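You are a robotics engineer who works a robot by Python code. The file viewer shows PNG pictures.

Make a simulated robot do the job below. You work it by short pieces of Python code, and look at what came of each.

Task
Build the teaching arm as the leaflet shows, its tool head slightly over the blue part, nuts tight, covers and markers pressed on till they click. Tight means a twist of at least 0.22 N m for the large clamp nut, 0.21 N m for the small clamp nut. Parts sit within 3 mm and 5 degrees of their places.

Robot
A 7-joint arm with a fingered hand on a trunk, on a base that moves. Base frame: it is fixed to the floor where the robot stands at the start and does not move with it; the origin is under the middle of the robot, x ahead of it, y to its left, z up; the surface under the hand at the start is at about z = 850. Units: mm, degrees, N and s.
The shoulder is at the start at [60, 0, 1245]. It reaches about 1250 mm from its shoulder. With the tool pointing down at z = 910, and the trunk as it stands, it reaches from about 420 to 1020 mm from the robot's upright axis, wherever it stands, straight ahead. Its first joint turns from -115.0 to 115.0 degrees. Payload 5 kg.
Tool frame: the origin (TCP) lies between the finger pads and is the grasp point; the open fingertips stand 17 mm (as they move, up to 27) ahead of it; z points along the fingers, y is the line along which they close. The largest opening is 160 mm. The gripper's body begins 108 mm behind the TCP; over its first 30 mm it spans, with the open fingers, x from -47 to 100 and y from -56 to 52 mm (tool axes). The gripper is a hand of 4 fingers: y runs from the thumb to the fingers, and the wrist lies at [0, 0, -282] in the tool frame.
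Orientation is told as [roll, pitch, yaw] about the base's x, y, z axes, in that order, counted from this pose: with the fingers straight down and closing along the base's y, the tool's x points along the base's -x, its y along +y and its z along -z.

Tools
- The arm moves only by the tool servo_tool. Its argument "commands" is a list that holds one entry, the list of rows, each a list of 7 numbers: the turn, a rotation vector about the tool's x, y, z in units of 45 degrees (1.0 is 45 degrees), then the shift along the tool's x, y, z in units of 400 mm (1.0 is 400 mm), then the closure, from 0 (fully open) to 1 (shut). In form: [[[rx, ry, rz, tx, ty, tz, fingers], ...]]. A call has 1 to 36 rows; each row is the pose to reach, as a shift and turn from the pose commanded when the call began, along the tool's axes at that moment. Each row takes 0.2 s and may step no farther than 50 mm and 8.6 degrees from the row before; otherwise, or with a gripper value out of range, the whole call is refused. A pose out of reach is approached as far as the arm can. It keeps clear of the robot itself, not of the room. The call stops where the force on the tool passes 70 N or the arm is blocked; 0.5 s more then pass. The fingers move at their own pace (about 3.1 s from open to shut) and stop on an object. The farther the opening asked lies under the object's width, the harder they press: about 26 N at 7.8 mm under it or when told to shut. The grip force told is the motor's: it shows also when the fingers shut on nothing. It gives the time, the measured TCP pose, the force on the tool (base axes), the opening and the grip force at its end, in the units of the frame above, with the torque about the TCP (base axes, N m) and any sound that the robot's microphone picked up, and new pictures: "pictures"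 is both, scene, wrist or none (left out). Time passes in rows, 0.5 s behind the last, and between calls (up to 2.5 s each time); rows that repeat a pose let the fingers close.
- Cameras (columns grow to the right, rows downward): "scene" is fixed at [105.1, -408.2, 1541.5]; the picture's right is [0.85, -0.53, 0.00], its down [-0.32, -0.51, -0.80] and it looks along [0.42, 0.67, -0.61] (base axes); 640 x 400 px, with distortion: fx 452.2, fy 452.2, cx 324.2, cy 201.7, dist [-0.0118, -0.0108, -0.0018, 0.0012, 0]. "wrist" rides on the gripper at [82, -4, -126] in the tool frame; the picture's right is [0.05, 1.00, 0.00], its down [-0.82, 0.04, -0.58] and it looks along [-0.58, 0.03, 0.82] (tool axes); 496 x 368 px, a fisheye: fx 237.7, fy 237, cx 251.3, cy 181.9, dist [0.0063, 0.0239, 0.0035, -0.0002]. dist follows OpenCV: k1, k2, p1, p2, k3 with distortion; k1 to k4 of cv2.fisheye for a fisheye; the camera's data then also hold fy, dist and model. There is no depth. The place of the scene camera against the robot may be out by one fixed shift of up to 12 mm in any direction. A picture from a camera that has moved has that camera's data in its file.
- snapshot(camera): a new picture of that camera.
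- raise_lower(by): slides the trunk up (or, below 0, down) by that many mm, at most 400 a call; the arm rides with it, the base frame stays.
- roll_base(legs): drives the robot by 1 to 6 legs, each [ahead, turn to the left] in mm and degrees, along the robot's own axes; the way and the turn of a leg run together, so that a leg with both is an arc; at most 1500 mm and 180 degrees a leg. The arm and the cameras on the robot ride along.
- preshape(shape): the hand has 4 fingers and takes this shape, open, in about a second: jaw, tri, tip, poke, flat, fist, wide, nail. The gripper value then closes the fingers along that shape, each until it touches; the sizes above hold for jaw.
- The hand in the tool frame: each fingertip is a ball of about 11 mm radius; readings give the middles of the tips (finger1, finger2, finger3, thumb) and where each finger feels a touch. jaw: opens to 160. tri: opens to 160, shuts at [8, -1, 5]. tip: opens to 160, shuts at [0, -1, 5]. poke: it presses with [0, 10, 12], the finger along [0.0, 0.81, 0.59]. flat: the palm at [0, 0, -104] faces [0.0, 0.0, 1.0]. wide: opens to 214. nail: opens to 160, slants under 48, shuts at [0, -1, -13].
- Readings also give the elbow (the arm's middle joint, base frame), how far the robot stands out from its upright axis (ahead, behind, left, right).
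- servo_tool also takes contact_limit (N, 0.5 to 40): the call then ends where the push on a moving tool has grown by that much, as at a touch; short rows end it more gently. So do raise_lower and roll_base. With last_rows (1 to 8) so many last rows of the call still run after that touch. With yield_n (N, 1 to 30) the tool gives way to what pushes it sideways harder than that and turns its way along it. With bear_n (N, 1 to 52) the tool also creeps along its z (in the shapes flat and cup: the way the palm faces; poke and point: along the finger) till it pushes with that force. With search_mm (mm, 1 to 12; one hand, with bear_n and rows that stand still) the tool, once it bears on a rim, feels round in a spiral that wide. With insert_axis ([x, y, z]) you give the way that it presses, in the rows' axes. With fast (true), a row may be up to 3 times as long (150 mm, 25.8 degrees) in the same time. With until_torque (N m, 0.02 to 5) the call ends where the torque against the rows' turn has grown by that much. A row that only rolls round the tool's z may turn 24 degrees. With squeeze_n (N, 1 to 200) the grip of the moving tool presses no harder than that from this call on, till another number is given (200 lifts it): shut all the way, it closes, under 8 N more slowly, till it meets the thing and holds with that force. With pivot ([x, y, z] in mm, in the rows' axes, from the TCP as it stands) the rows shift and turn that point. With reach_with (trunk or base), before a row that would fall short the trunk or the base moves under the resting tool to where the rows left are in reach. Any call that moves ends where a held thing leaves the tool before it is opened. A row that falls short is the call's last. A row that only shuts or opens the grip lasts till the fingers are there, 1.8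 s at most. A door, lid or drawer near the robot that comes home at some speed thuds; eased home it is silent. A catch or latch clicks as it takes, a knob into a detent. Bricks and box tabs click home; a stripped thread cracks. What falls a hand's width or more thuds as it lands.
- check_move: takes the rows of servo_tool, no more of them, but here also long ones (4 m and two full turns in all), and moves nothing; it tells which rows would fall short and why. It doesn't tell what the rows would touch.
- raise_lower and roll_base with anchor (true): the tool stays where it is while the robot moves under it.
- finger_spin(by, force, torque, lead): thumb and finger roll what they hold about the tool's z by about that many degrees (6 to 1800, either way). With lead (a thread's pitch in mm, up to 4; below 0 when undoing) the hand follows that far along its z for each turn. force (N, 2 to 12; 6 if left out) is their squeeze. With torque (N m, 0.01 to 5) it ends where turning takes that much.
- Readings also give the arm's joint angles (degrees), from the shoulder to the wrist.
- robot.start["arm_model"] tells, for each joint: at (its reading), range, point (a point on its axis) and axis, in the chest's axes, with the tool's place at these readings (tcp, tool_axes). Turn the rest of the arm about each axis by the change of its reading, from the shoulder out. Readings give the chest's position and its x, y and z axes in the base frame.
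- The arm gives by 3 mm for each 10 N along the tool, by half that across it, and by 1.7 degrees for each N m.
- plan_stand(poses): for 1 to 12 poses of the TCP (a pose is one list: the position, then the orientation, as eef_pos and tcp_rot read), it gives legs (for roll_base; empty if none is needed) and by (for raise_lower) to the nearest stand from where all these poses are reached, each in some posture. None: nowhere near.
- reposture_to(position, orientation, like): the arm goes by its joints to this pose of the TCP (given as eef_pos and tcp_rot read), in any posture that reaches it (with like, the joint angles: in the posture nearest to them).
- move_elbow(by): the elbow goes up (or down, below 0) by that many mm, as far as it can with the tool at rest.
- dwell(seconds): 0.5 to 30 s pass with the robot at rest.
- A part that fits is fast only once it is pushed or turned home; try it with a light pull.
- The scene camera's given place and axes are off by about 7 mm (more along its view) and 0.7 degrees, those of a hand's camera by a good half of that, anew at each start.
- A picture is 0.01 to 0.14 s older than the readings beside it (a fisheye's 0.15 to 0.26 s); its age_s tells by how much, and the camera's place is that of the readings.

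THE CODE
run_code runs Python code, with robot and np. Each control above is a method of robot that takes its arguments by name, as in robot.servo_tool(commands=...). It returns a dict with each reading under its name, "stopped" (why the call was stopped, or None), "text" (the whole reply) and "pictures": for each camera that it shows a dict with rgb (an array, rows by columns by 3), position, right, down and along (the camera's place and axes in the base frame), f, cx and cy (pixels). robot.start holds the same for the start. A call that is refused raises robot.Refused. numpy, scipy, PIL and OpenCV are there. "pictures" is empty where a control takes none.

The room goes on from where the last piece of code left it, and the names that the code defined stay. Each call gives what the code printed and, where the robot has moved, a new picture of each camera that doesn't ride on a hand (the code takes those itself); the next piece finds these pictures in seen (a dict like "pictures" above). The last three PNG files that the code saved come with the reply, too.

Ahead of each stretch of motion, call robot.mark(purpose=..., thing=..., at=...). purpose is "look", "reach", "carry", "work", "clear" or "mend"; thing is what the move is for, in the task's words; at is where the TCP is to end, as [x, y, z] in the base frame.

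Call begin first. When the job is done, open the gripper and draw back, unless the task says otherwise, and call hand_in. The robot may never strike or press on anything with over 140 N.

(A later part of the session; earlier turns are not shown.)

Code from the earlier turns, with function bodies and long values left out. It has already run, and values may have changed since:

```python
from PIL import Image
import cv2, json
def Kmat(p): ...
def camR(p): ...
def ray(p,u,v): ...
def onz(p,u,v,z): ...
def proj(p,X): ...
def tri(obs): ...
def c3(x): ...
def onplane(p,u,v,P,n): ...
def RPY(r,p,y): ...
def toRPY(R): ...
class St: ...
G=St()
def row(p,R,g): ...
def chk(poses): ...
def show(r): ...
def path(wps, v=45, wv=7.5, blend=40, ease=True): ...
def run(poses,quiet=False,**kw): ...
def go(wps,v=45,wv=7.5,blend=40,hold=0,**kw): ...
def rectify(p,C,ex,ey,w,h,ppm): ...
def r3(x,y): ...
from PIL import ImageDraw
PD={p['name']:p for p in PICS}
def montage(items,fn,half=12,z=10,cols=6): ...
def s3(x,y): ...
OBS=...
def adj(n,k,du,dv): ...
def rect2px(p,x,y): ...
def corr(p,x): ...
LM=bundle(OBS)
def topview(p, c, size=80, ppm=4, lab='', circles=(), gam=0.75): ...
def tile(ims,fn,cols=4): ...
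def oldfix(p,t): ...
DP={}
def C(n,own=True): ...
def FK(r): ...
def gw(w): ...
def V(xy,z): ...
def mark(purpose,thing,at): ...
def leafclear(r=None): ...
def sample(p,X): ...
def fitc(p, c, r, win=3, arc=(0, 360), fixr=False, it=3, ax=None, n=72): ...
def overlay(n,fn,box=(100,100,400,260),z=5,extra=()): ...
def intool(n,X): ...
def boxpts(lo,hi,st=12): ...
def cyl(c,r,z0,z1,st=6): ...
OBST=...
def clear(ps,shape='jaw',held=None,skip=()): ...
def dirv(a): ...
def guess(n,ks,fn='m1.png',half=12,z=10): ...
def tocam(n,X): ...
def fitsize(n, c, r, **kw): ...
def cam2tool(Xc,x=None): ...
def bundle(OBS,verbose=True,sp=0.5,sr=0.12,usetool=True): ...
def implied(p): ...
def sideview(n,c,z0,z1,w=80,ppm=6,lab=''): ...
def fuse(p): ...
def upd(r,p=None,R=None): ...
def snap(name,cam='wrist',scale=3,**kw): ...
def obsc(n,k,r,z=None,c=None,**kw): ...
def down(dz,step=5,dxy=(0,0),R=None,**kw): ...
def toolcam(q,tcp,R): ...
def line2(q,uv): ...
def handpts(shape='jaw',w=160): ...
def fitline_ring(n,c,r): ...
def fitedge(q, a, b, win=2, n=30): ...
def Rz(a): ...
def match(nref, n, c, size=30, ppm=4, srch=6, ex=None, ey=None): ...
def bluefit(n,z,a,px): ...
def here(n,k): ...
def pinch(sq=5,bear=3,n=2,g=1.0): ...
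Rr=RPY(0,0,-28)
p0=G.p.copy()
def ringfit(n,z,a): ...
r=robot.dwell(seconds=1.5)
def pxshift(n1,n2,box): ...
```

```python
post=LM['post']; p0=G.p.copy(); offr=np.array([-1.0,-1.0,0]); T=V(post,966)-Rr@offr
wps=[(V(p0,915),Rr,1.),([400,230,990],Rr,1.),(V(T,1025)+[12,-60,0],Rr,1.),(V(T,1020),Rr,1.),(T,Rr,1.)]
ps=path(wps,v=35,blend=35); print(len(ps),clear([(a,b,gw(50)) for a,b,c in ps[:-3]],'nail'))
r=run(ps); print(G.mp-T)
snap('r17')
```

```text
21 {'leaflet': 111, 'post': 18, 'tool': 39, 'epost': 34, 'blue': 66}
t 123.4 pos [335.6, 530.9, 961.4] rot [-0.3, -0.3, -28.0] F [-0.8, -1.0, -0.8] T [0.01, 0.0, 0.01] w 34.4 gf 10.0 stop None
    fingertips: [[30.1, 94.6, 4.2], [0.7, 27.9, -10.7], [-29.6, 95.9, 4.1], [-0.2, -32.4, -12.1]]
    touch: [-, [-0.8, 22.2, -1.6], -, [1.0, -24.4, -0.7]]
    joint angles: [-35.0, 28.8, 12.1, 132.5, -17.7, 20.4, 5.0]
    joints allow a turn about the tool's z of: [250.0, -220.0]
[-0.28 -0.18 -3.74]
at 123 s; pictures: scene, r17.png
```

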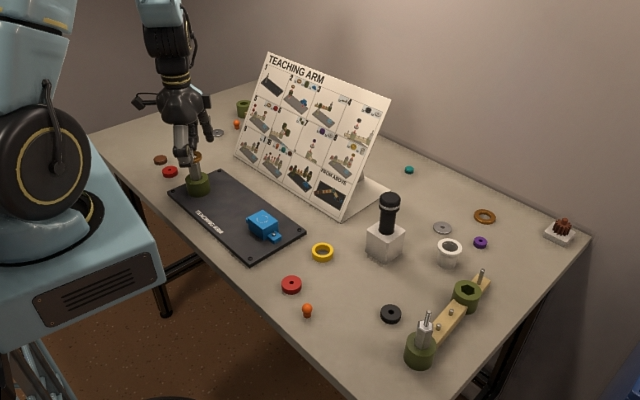

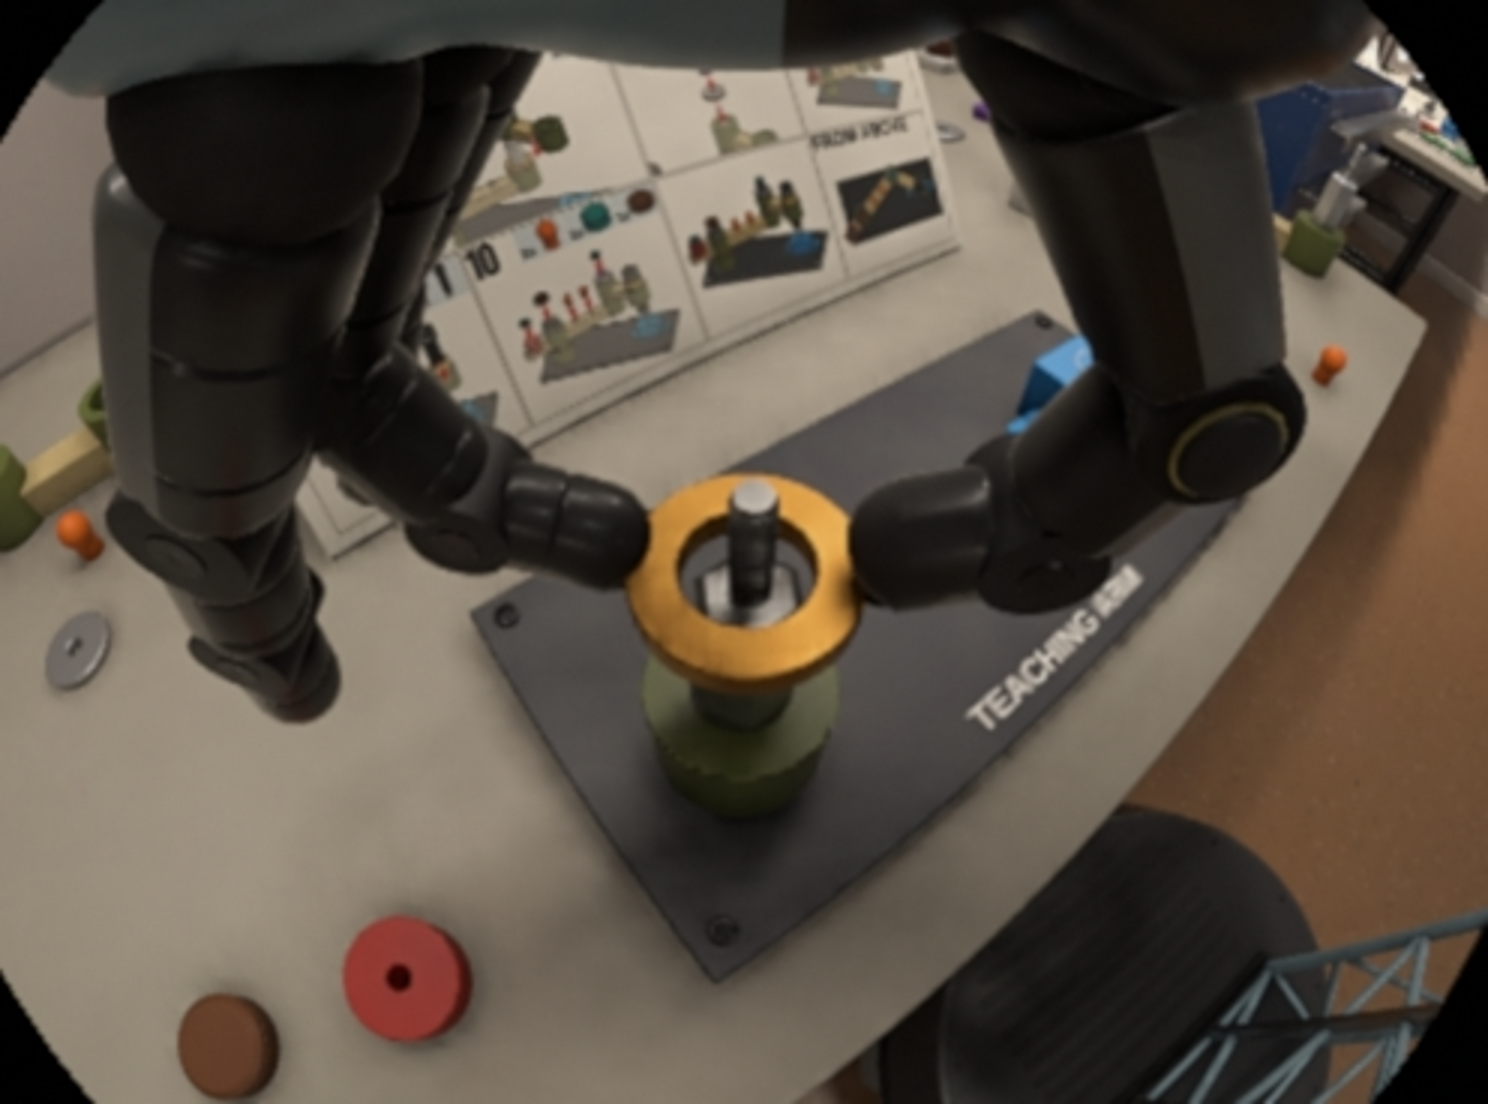

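```python
print(obsc('r17','post',4.2,c=onz(C('r17'),*r3(754,497),985),win=0.8),obsc('r17','red1',3.9,win=2))
OBS['r17'].update({'sc1':r3(722,930),'sc2':r3(505,615),'sc3':r3(1043,320),'or1':r3(74,529),'or2':r3(1333,359),'washL':r3(75,647)})
o,s_=match('p3','r17',LM['txt'],size=26); oo,_=match('p3','p3',LM['txt'],size=26); print(o,s_); OBS['r17']['txt']=tuple(proj(C('r17'),onz(C('p3'),*OBS['p3']['txt'],LM['txt'][2])+o)[0])
print(obsc('r17','brown',15,win=2.5,arc=(-120,60)))
LM.update(bundle(OBS,verbose=['post','red1','sc1','txt','washL','brown','or1'],sp=0.4,sr=0.05))
post=LM['post']; q=C('r17'); st=onz(q,*OBS['r17']['post'],post[2])
c=fitsize('r17',onz(q,*r3(747,572),G.mp[2]+2),24.6,arc=[(-85,-45),(-10,30)]); print(c)
c=fitsize('r17',onz(q,*r3(747,572),G.mp[2]+2),14.45,arc=(70,230)); print(c,st,intool('r17',c))
c=fitc(q,onz(q,*r3(747,572),G.mp[2]+2),14.45,arc=(70,230)); print(c)
overlay('r17','o1.png',box=(190,90,310,220),z=8,extra=[(c[0],14.45),(c[0],24.6),(V(post,954),12.7),(V(post,903.5),27)])
```

```text
(array([335.92, 529.48, 985.  ]), 4.02, 0.11) (array([302.13, 660.27, 864.92]), 4.12, 0.08)
[ 0.08 -0.53  0.  ] 0.8364732265472412
(array([296.9 , 731.69, 864.91]), 17.33, 0.11)
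cost 79.35646012647352 wrist [ 1.39 -2.83  2.69 -0.07 -0.01 -0.24] [0.35 0.81 0.89 0.06 0.04 0.04]
scene [ 7.92  4.98  3.5  -0.11  0.17 -0.77] [1.4  1.77 1.34 0.08 0.07 0.06]
old [-0.68  0.84  0.  ] [0.54 0.66 0.05]
tool [array([ 1.65,  4.37, -9.91])]
washL [490.03 807.09 855.87] [0.5  0.52 1.16] {'S1': 0.2, 'B1': 0.3, 'L2': 0.3, 'B2': 0.1, 'r17': 0.2}
red1 [301.35 660.9  864.65] [0.39 0.46 1.22] {'S1': 0.1, 'B1': 0.0, 'p1': 0.2, 'p2': 0.0, 'r17': 0.1}
or1 [556.69 807.23 870.23] [0.55 0.53 1.2 ] {'S1': 0.2, 'B1': 0.2, 'B2': 0.2, 'r17': 0.1}
post [335.78 529.91 984.61] [0.34 0.35 1.17] {'S1': 0.3, 'B1': 0.3, 'B2': 0.5, 'p1': 0.1, 'p2': 0.2, 'p3': 0.2, 'r17': 0.3}
sc1 [280.26 562.05 864.56] [0.35 0.37 1.2 ] {'S1': 0.7, 'B1': 0.1, 'B2': 0.2, 'p1': 0.3, 'p2': 0.0, 'p3': 0.2, 'r17': 0.5}
brown [296.   732.   864.78] [0.47 1.32 1.97] {'S1': 0.2, 'p1': 0.3, 'r17': 0.2}
txt [321.45 372.85 863.2 ] [0.34 0.36 1.26] {'S1': 0.3, 'p1': 0.4, 'p2': 0.1, 'p3': 0.1, 'b3': 0.0, 'r17': 0.1}
[334.29 530.69 965.02]
[333.79 531.68 965.63] [335.65 529.82 984.61] [ 0.76 -0.47 -3.47]
(array([334.69, 531.21, 964.16]), 14.63, 0.17)
at 123 s; pictures: o1.png
```

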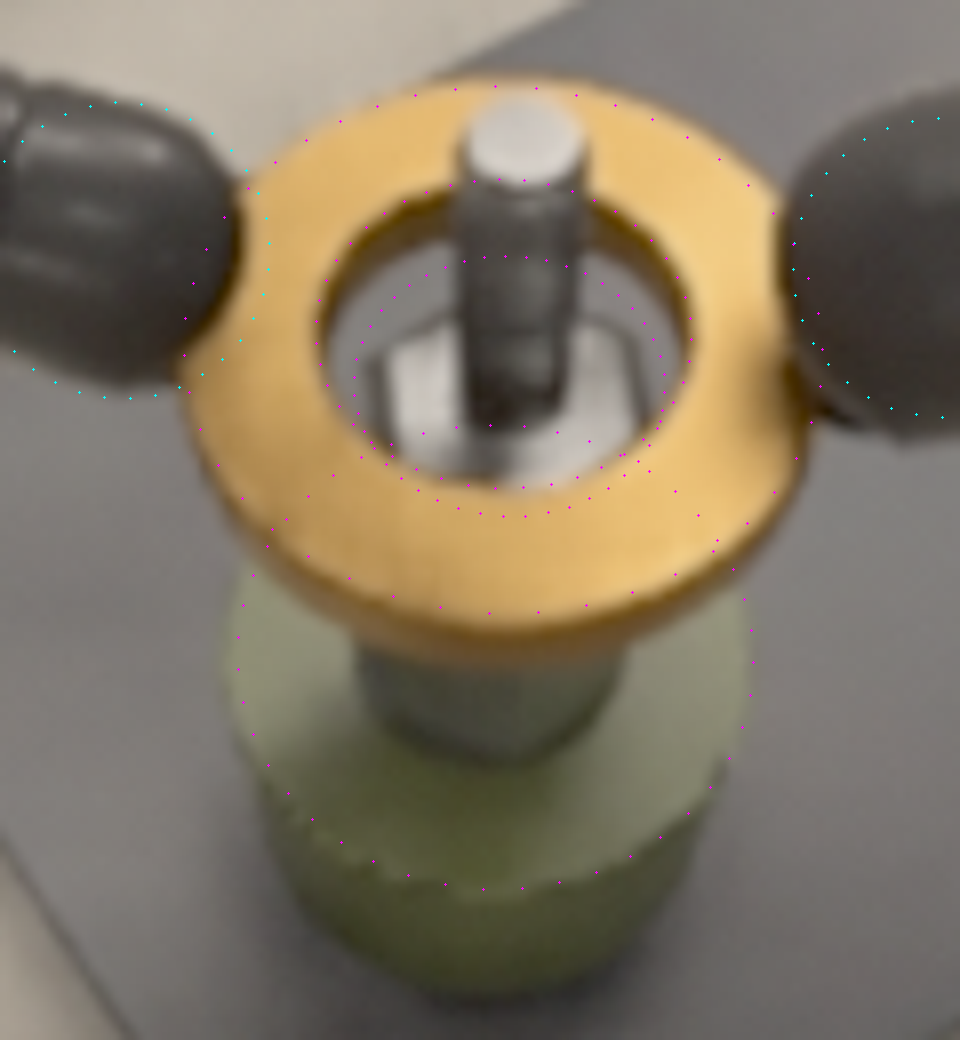

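```python
r=down(60,step=5,dxy=(1.2,-1.1),R=Rr,contact_limit=3); print(G.mp)
snap('r18')
```

```text
t 125.0 pos [337.1, 530.4, 945.0] rot [-0.1, -0.1, -27.9] F [1.4, -1.2, -0.8] T [0.01, 0.0, -0.03] w 34.3 gf 10.0 stop stopped in row 6: the force on the tool changed by as much as was asked; the commanded pose now lies on the row's line, as far along as the tool got
    fingertips: [[30.1, 94.6, 4.2], [0.6, 27.4, -10.7], [-29.6, 95.9, 4.1], [-0.2, -32.4, -12.1]]
    touch: [-, [-0.7, 21.2, -0.4], -, [0.7, -25.4, -1.3]]
    joint angles: [-35.9, 30.8, 10.7, 132.5, -18.7, 17.9, 5.5]
    joints allow a turn about the tool's z of: [250.0, -220.0]
    stopped in row 6: the force on the tool changed by as much as was asked; the commanded pose now lies on the row's line, as far along as the tool got
[337.64 530.6  945.25]
at 125 s; pictures: scene, r18.png
```

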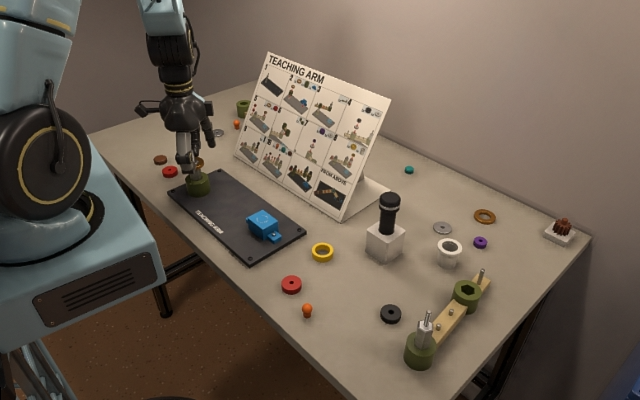

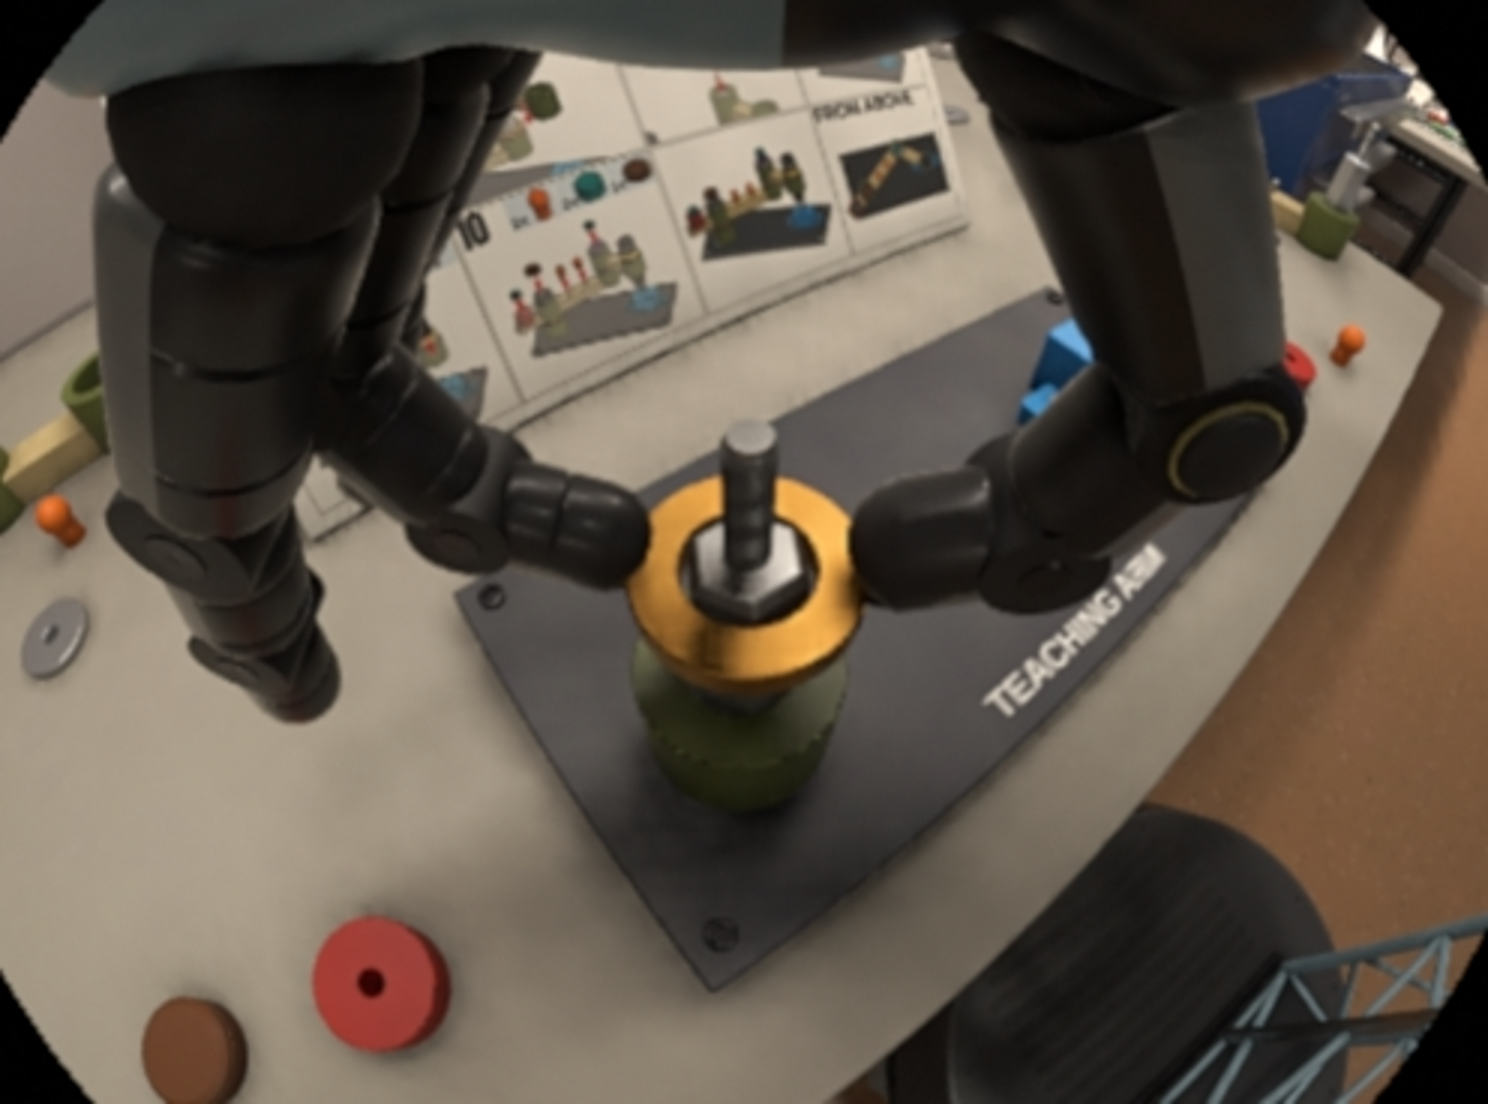

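```python
q=C('r18'); st=fitc(q,onz(q,*r3(750,438),post[2]),4.2,win=0.8); print(st)
c=fitsize('r18',onz(q,*r3(747,572),G.mp[2]+2),24.6,arc=[(-85,-45),(-10,30)]); print(c,intool('r18',c))
print(fitc(q,c,14.45,arc=(70,230)),fitc(q,V(post,903.5),27,arc=(90,210),fixr=True))
overlay('r18','o1.png',box=(190,90,310,240),z=8,extra=[(c,14.45),(c,24.6),(V(st[0],c[2]),12.7)])
```

```text
(array([337.27, 530.22, 984.61]), 4.12, 0.04)
[336.73 529.8  948.56] [ 0.08 -1.25 -3.63]
(array([336.44, 530.26, 948.56]), 14.34, 0.09) (array([336.75, 532.02, 903.5 ]), 27.0, 0.28)
at 125 s; pictures: o1.png
```

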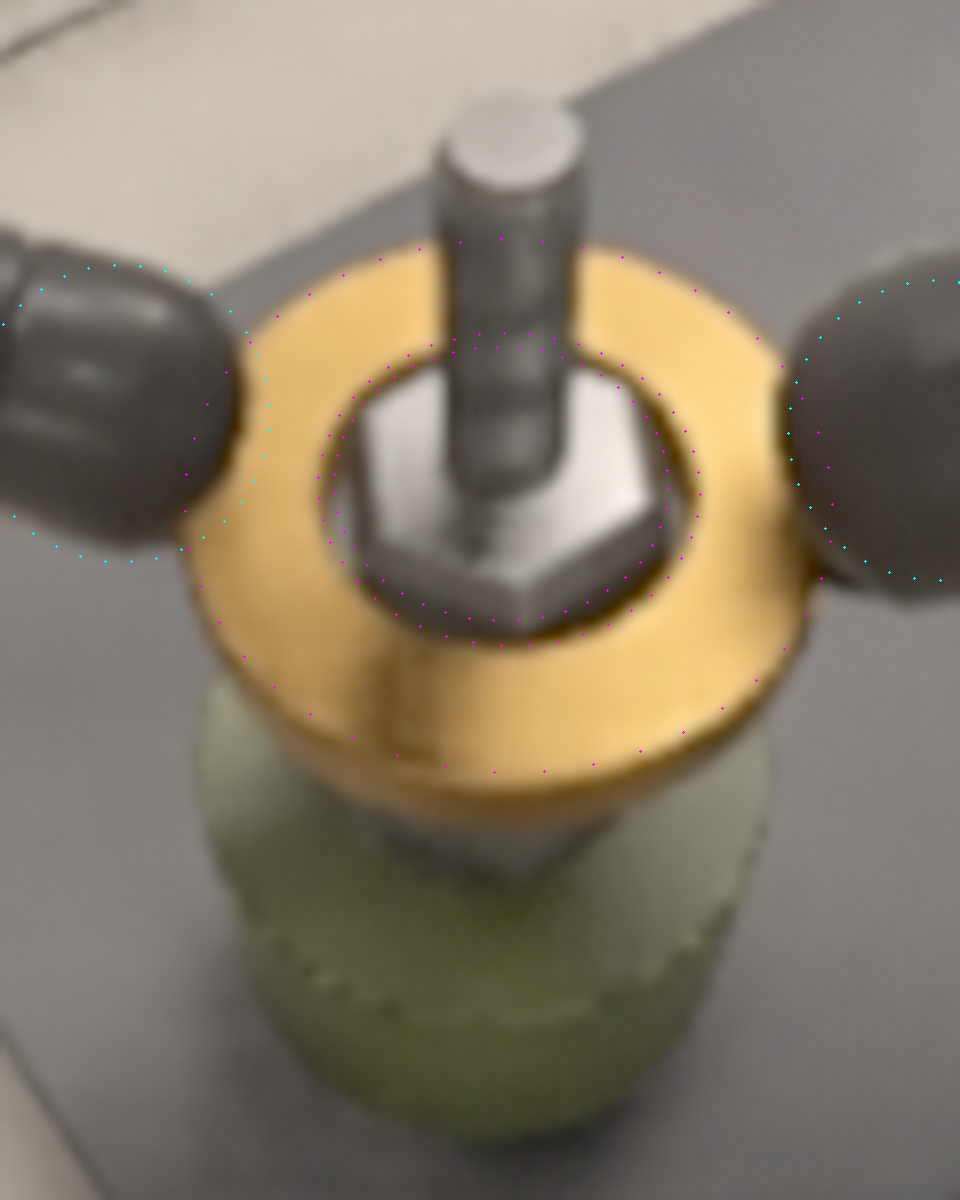

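```python
r=down(43,step=4.3,dxy=(0.5,-0.3),R=Rr,contact_limit=5); print(G.mp)
snap('r19')
```

```text
t 127.7 pos [336.7, 531.6, 907.3] rot [0.0, 0.3, -27.9] F [-0.8, 0.3, -0.4] T [0.01, 0.03, -0.01] w 35.0 gf 9.8 stop stopped in row 10: the force on the tool changed by as much as was asked; the commanded pose now lies on the row's line, as far along as the tool got
    fingertips: [[30.1, 94.6, 4.2], [0.2, 26.5, -11.7], [-29.6, 95.9, 4.1], [-0.2, -32.4, -12.1]]
    touch: [-, [-0.3, 20.6, -2.1], -, [-0.6, -25.2, -1.3]]
    joint angles: [-37.7, 35.5, 8.3, 132.1, -19.9, 13.5, 6.3]
    joints allow a turn about the tool's z of: [250.0, -230.0]
    stopped in row 10: the force on the tool changed by as much as was asked; the commanded pose now lies on the row's line, as far along as the tool got
[337.05 530.74 907.24]
at 128 s; pictures: scene, r19.png
```

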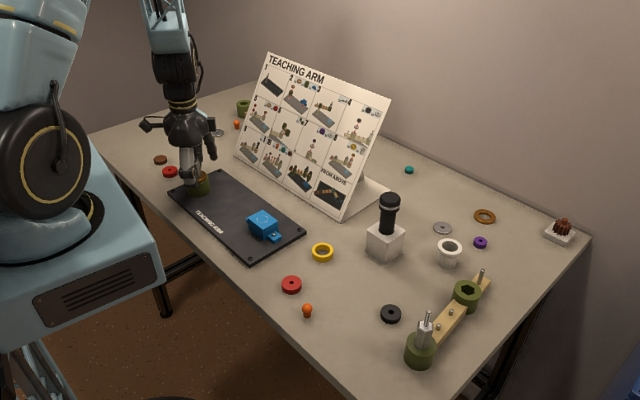

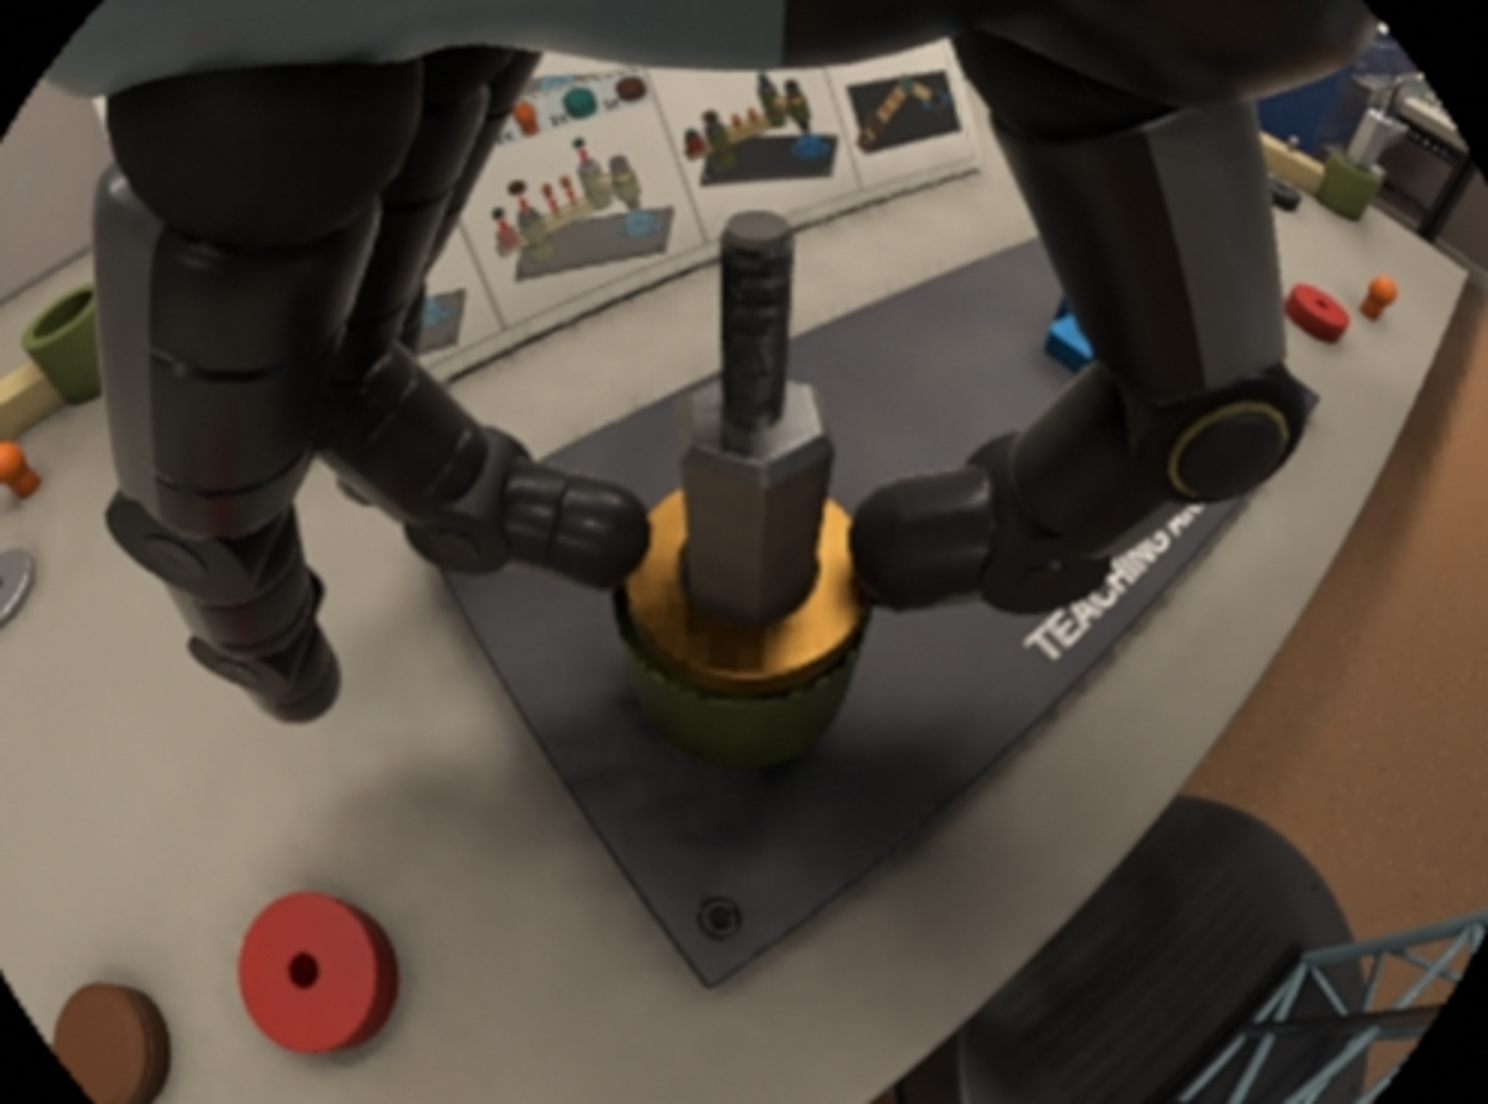

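```python
mark('clear','brass ring',V(G.p,1030))
r=robot.preshape(shape='jaw'); upd(r); G.g=0.; show(r)
d=LM['hexU']-LM['epost']; aU=np.degrees(np.arctan2(d[1],d[0])); print(aU,np.linalg.norm(d[:2]))
GU=LM['hexU']-dirv(aU)*77; Ru=RPY(0,0,aU-180); p0=G.p.copy()
wps=[(V(p0,1050),Rr,gw(130)),([480,150,1075],RPY(0,0,-100),gw(80)),(V(GU,1050),Ru,gw(56)),(V(GU,925),Ru,gw(56))]
ps=path(wps,blend=60); print(len(ps),clear(ps[3:]))
mark('reach','upper arm',V(GU,873))
r=run(ps); print(G.mp-wps[-1][0])
snap('u1')
```

```text
t 128.6 pos [336.6, 531.5, 907.6] rot [0.0, 0.3, -27.9] F [-0.6, -0.3, 0.7] T [0.01, 0.04, -0.01] w 158.1 gf 0.0 stop None
    fingertips: [[30.1, 90.3, 5.6], [-0.3, 88.7, 7.4], [-30.6, 90.2, 6.1], [0.3, -87.2, 6.5]]
    joint angles: [-37.7, 35.5, 8.3, 132.1, -19.9, 13.5, 6.3]
15.788778977410175 159.55352946832693
26 {'leaflet': 120, 'post': 55, 'tool': 56, 'epost': 29, 'white': 112}
t 134.2 pos [575.9, -93.2, 924.5] rot [-0.1, 0.1, -164.0] F [0.9, -0.6, 0.5] T [0.02, -0.01, 0.02] w 56.2 gf 0.1 stop None
    fingertips: [[30.0, 39.5, 6.7], [-0.4, 39.1, 6.2], [-30.3, 39.6, 6.0], [-0.3, -40.2, 4.3]]
    joint angles: [18.9, 41.4, -15.2, 112.9, 21.7, 28.4, 29.0]
    joints allow a turn about the tool's z of: [180.0, -270.0]
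[ 0.88 -1.37 -0.27]
at 134 s; pictures: scene, u1.png
```

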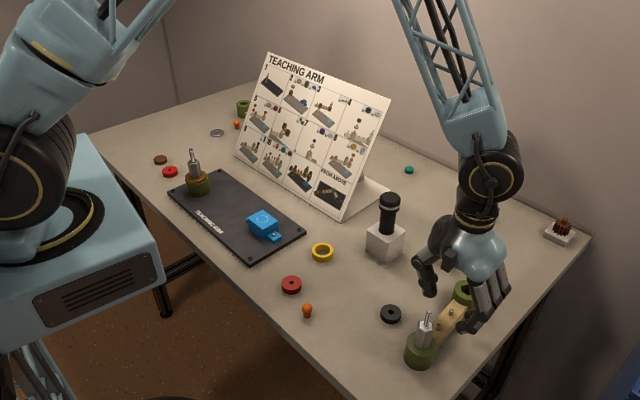

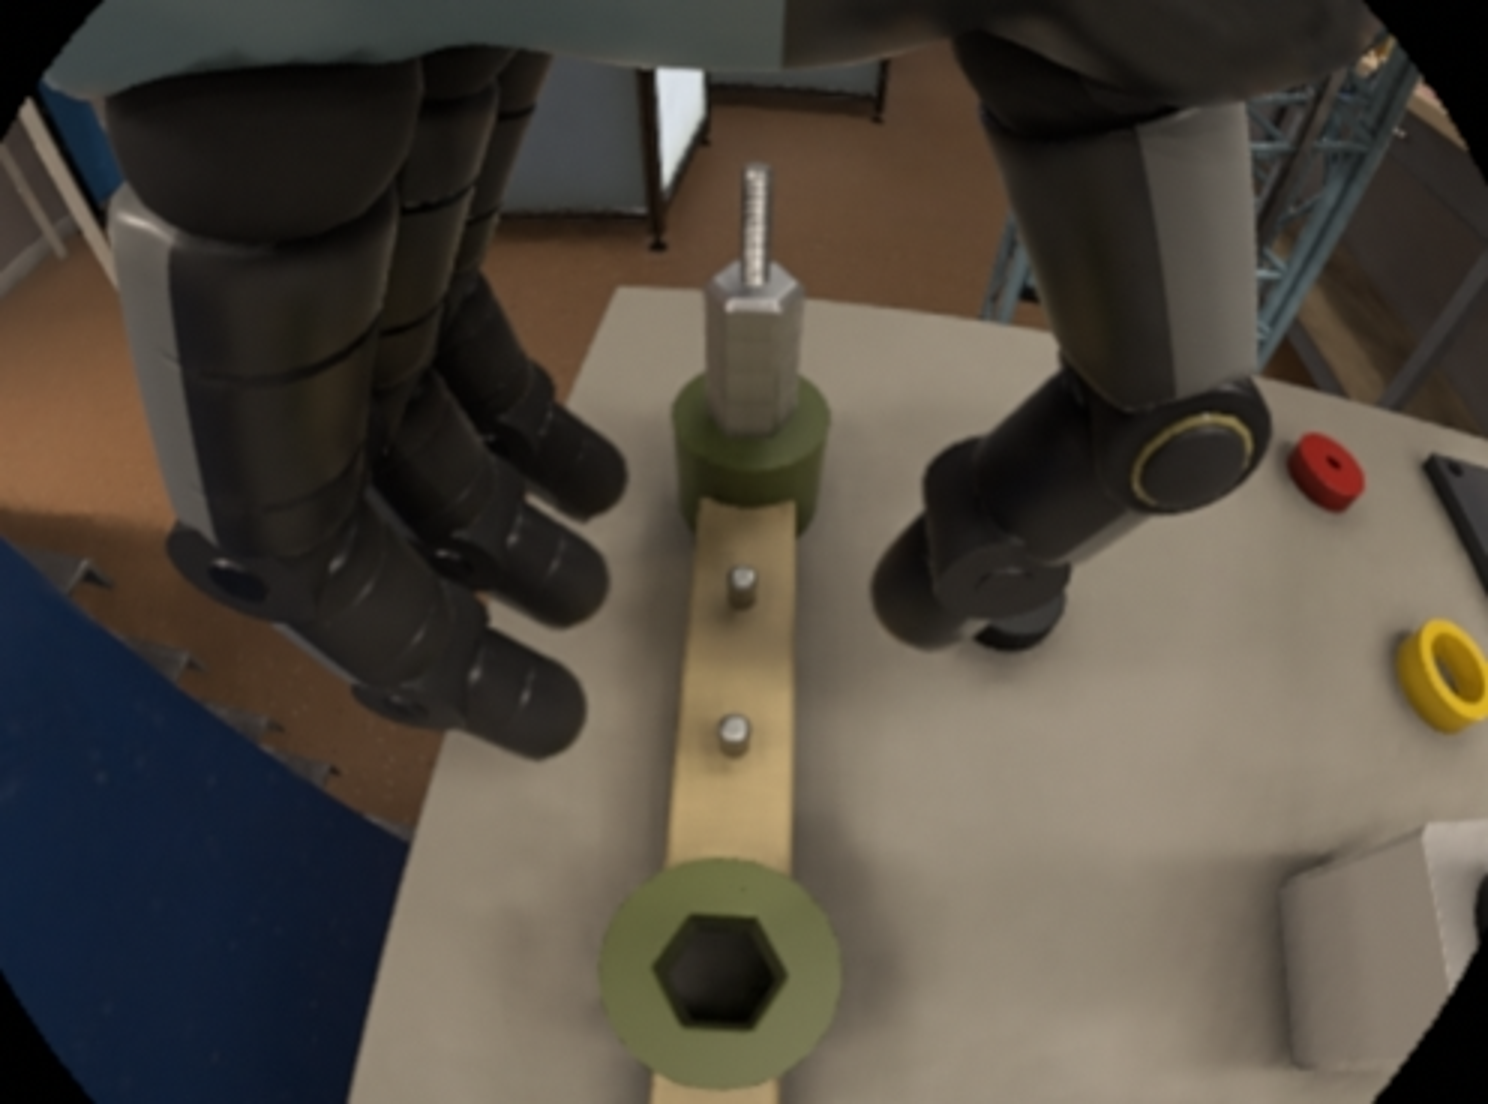

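```python
print(obsc('u1','hexU',24.7,win=3))
OBS['u1'].update({'upin1':r3(734.5,732),'upin2':r3(742.5,578),'epost':r3(757,170),'red2':r3(1333,463),'sc4':r3(1455,467)})
OBS['r8']={'upin1':r3(708,153),'upin2':r3(794,191),'nut':r3(605,377),'red2':r3(96,1038),'or2':r3(402,997)}
montage([(PD[n],*uv,k) for n in('u1','r8') for k,uv in OBS[n].items()],'m1.png')
LM.update(bundle(OBS,verbose=['post','hexU','upin1','upin2','epost','tail','red2','nut'],sp=0.4,sr=0.05)); print(DP['u1'])
def hexfit(q,c,af,a,win=1.5):
    # hexagon with flats facing a, a+60..; returns centre, mean AF, angle
    c=np.array(c,float)
    for it in range(2):
        E=[]
        for k in range(6):
            nn=dirv(a+60*k); tt=dirv(a+60*k+90); m=c+nn*af/2; pt,an=fitedge(q,m-tt*af*0.19,m+tt*af*0.19,win=win,n=14); E.append((nn,(pt-c)@nn,(an-(a+60*k+90)+180)%360-180))
        x=np.linalg.lstsq(np.array([[e_[0][0],e_[0][1],1] for e_ in E]),np.array([e_[1] for e_ in E]),rcond=None)[0]
        c=c+[x[0],x[1],0]; af=2*x[2]; a=a+np.mean([e_[2] for e_ in E])
    return c,round(af,2),round(a,2),np.round([e_[2] for e_ in E],1)
print(hexfit(C('u1'),LM['hexU'],23.5,16))
# bar height: edges seen from above and from the side
u=dirv(16); v_=dirv(106); m=LM['hexU']-u*78
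for z in (872,875,878):
    e1=fitedge(C('u1'),V(m-u*45+v_*13.5,z),V(m+u*40+v_*13.5,z),win=3); e2=fitedge(C('u1'),V(m-u*45-v_*13.5,z),V(m+u*40-v_*13.5,z),win=3); e3=fitedge(C('r8'),V(m-u*35-v_*13.5,z),V(m+u*0-v_*13.5,z),win=6)
    print(z,(e1[0]-m)@v_,(e2[0]-m)@v_,e1[1],e2[1],(e3[0]-m)@v_)
t=rectify(C('r8'),V(m+v_*13.5,875),u,[0,0,-1],200,70,6); im=Image.fromarray(t); d_=ImageDraw.Draw(im)
for z in range(850,910,10): y=(910-z)*6; d_.line([(590,y),(610,y)],fill=(0,255,255)); d_.text((615,y-5),str(z))
im.save('t2.png')
```

```text
(array([649.11, -72.04, 893.46]), 24.9, 0.12)
cost 86.03903324319488 wrist [ 1.32 -2.7   2.61 -0.05 -0.01 -0.23] [0.26 0.74 0.88 0.05 0.03 0.03]
scene [ 8.36  5.17  3.39 -0.11  0.14 -0.77] [1.3  1.67 1.19 0.08 0.06 0.06]
old [-0.5   0.66  0.01] [0.52 0.65 0.04]
tool [array([  1.64,   4.31, -10.02])]
hexU [649.05 -71.88 893.49] [0.36 0.32 1.32] {'S1': 0.1, 'W0': 0.1, 'u1': 0.0}
upin1 [593.63 -87.39 885.26] [0.34 0.31 1.14] {'S1': 0.1, 'W0': 0.1, 'b3': 0.3, 'r1': 0.3, 'u1': 0.1, 'r8': 0.2}
upin2 [550.96 -99.8  885.57] [0.35 0.32 1.14] {'S1': 0.5, 'W0': 0.5, 'b3': 0.3, 'r1': 0.3, 'u1': 0.2, 'r8': 0.2}
tail [703.12 -56.99 902.42] [0.69 0.54 1.37] {'S1': 0.2, 'W0': 0.2}
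epost [ 495.86 -115.64  975.16] [0.42 0.34 1.13] {'S1': 0.3, 'B1': 0.6, 'r1': 0.1, 'u1': 0.2}
red2 [387.22 139.12 864.29] [0.31 0.4  1.14] {'S1': 0.2, 'B1': 0.2, 'b3': 0.1, 'u1': 0.2, 'r8': 0.1}
nut [510.85 -19.9  863.28] [0.45 0.33 1.18] {'S1': 0.1, 'B1': 0.3, 'b3': 0.2, 'r1': 0.1, 'r8': 0.1}
post [335.8  529.81 984.68] [0.3  0.29 1.13] {'S1': 0.3, 'B1': 0.3, 'B2': 0.5, 'p1': 0.2, 'p2': 0.2, 'p3': 0.2, 'r17': 0.3}
[-0.11  0.04 -0.01  0.   -0.01  0.03]
(array([649.05, -71.68, 893.49]), np.float64(24.35), np.float64(16.02), array([-0.2, -0.6,  0.1,  0.2,  0. ,  0.1]))
872 15.35446452878786 -14.43573135320624 15.87272421331658 15.787740921397965 -16.247813712869934
875 15.15346130756561 -14.18678932242067 15.872365079423204 15.862851205683324 -12.81846825932027
878 14.914653869678457 -13.80763310560261 15.876263784767577 15.666370252126045 -8.793207187196407
at 134 s; pictures: m1.png, t2.png
```

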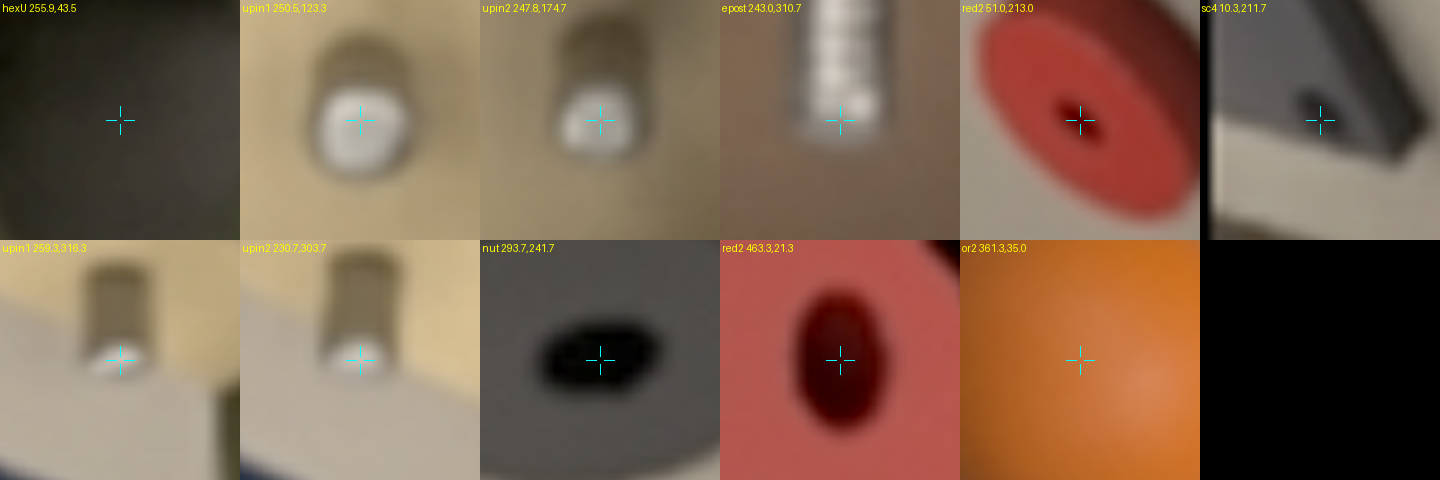

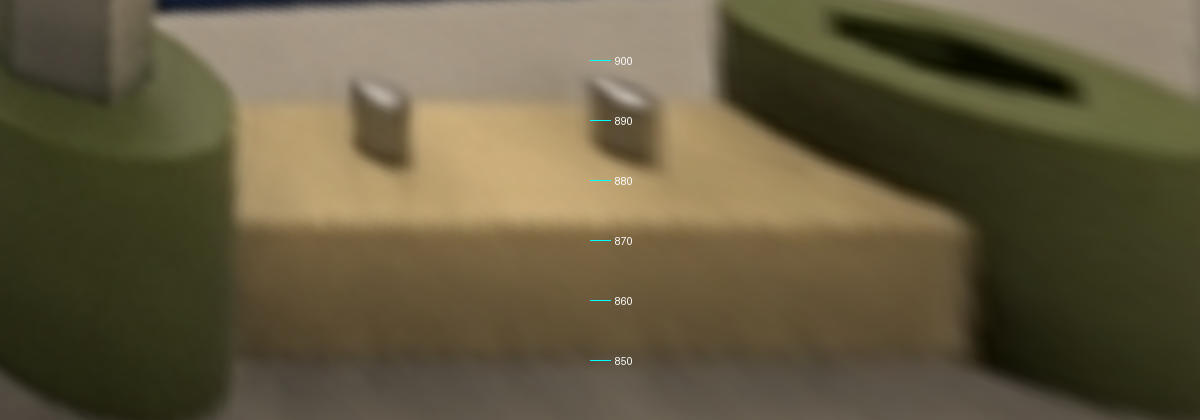

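```python
aU=15.87; H=here('u1','hexU'); GU=V(H-dirv(aU)*77,871.5); Ru=RPY(0,0,aU-180); T=GU+Ru@np.array([0,0.5,0])
ps=path([(V(T,895),Ru,gw(50)),(T,Ru,gw(46))],v=25)+[(T,Ru,gw(40)),(T,Ru,1.0)]
r=run(ps,squeeze_n=26); print(G.mp-T)
snap('u2')
```

```text
t 137.0 pos [575.0, -93.9, 871.5] rot [0.2, -0.2, -164.1] F [0.5, 0.7, 0.1] T [-0.03, -0.05, 0.03] w 26.7 gf 26.2 stop None
    mean force: [0.26, -0.21, 0.33]
    fingertips: [[29.7, 22.5, 5.6], [-0.4, 23.1, 6.5], [-29.3, 22.9, 6.5], [-0.1, -26.7, 3.3]]
    touch: [[29.5, 14.6, 5.4], [0.5, 14.0, 5.6], [-29.8, 14.4, 6.4], [0.0, -16.3, 3.7]]
    joint angles: [20.4, 46.6, -13.0, 112.0, 23.2, 23.9, 27.9]
    joints allow a turn about the tool's z of: [180.0, -280.0]
[-0.01 -0.27 -0.42]
at 137 s; pictures: scene, u2.png
```

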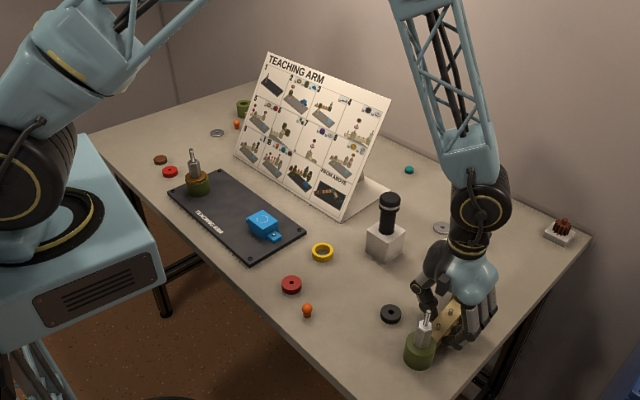

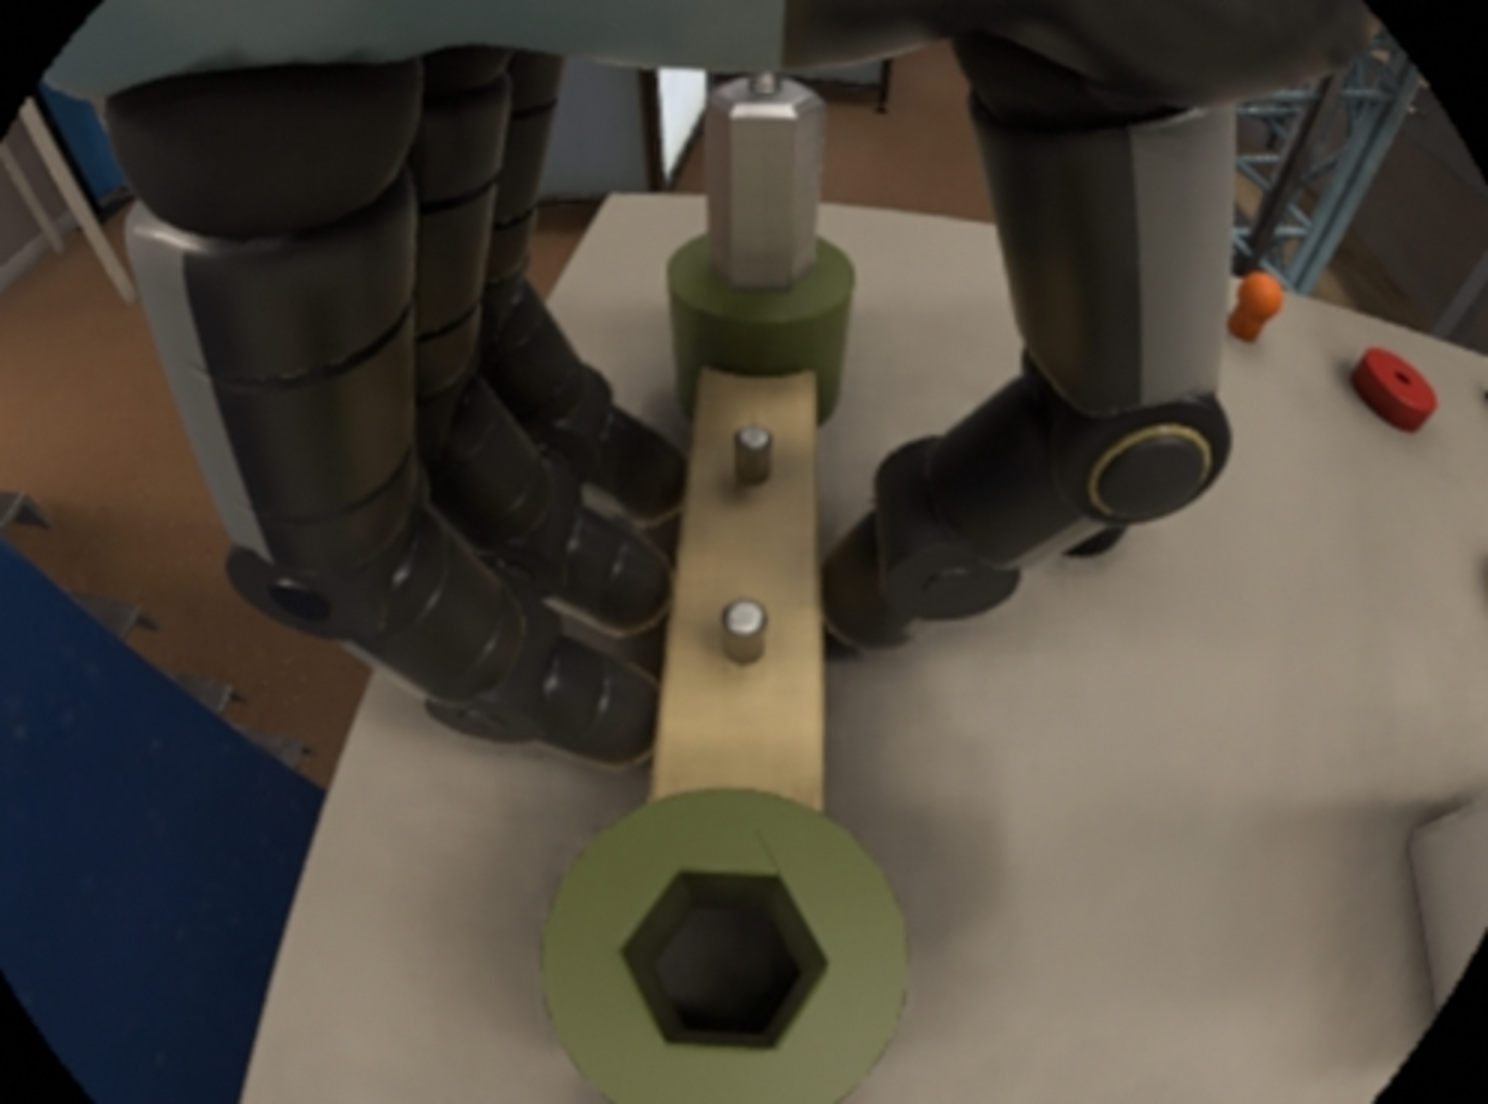

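```python
q=C('u2',own=False); hf=hexfit(q,V(H,893.5),24.3,16); print(hf,fitc(q,hf[0],24.9,arc=(100,290)))
pu=PD['u2']; relU=V(hf[0],851)-pu['tcp']; aH=hf[2]
post=LM['post']; dl=-48.55-(aH-180); RU=Rz(dl)@pu['R']; TU=V(post,910)-Rz(dl)@relU; print(dl,TU)
heldU=np.r_[boxpts([-110,-25,-22],[150,25,21],10),cyl((-83,0),12,-20,-104)]
p0=G.p.copy(); R_=pu['R']
wps=[(V(p0,930),R_,1.),([560,-60,1055],Rz(15)@R_,1.),([450,250,1065],Rz(75)@R_,1.),(V(TU,1045),RU,1.),(V(TU,TU[2]+54),RU,1.)]
ps=path(wps,v=38,wv=6.5,blend=40); print(len(ps),clear([(a,b,gw(30)) for a,b,c in ps[:-3]],held=heldU,skip=('epost',)))
```

```text
(array([648.95, -70.81, 893.5 ]), np.float64(24.11), np.float64(15.8), array([-0.2, -1.1, -0. ,  0.4,  0.1,  0.8])) (array([649.  , -70.98, 893.5 ]), 24.64, 0.14)
115.64999999999999 [387.59 473.02 930.26]
24 {'leaflet': 80, 'post': 38, 'tool': 38, 'white': 32}
at 137 s; pictures: none, as the robot has not moved
```

```python
mark('carry','upper arm',TU)
r=run(ps); print(G.mp-wps[-1][0],toRPY(G.mR)-toRPY(RU))
del OBST['epost']
snap('u3')
```

```text
t 142.4 pos [387.6, 473.6, 984.4] rot [0.1, -0.1, -48.7] F [0.1, -0.1, -2.9] T [0.01, 0.0, -0.02] w 26.2 gf 25.4 stop None
    fingertips: [[30.1, 21.8, 6.2], [-0.4, 21.4, 5.7], [-29.4, 21.9, 6.3], [0.0, -25.5, 3.6]]
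    touch: [[29.8, 13.9, 5.9], [-0.2, 13.5, 6.4], [-30.2, 14.8, 5.8], [-0.2, -15.5, 3.6]]
    joint angles: [-26.9, 25.6, 10.0, 133.2, -11.9, 22.0, 10.2]
    joints allow a turn about the tool's z of: [240.0, -230.0]
[ 0.32 -0.03 -0.34] [-0.16 -0.03 -0.21]
at 142 s; pictures: scene, u3.png
```

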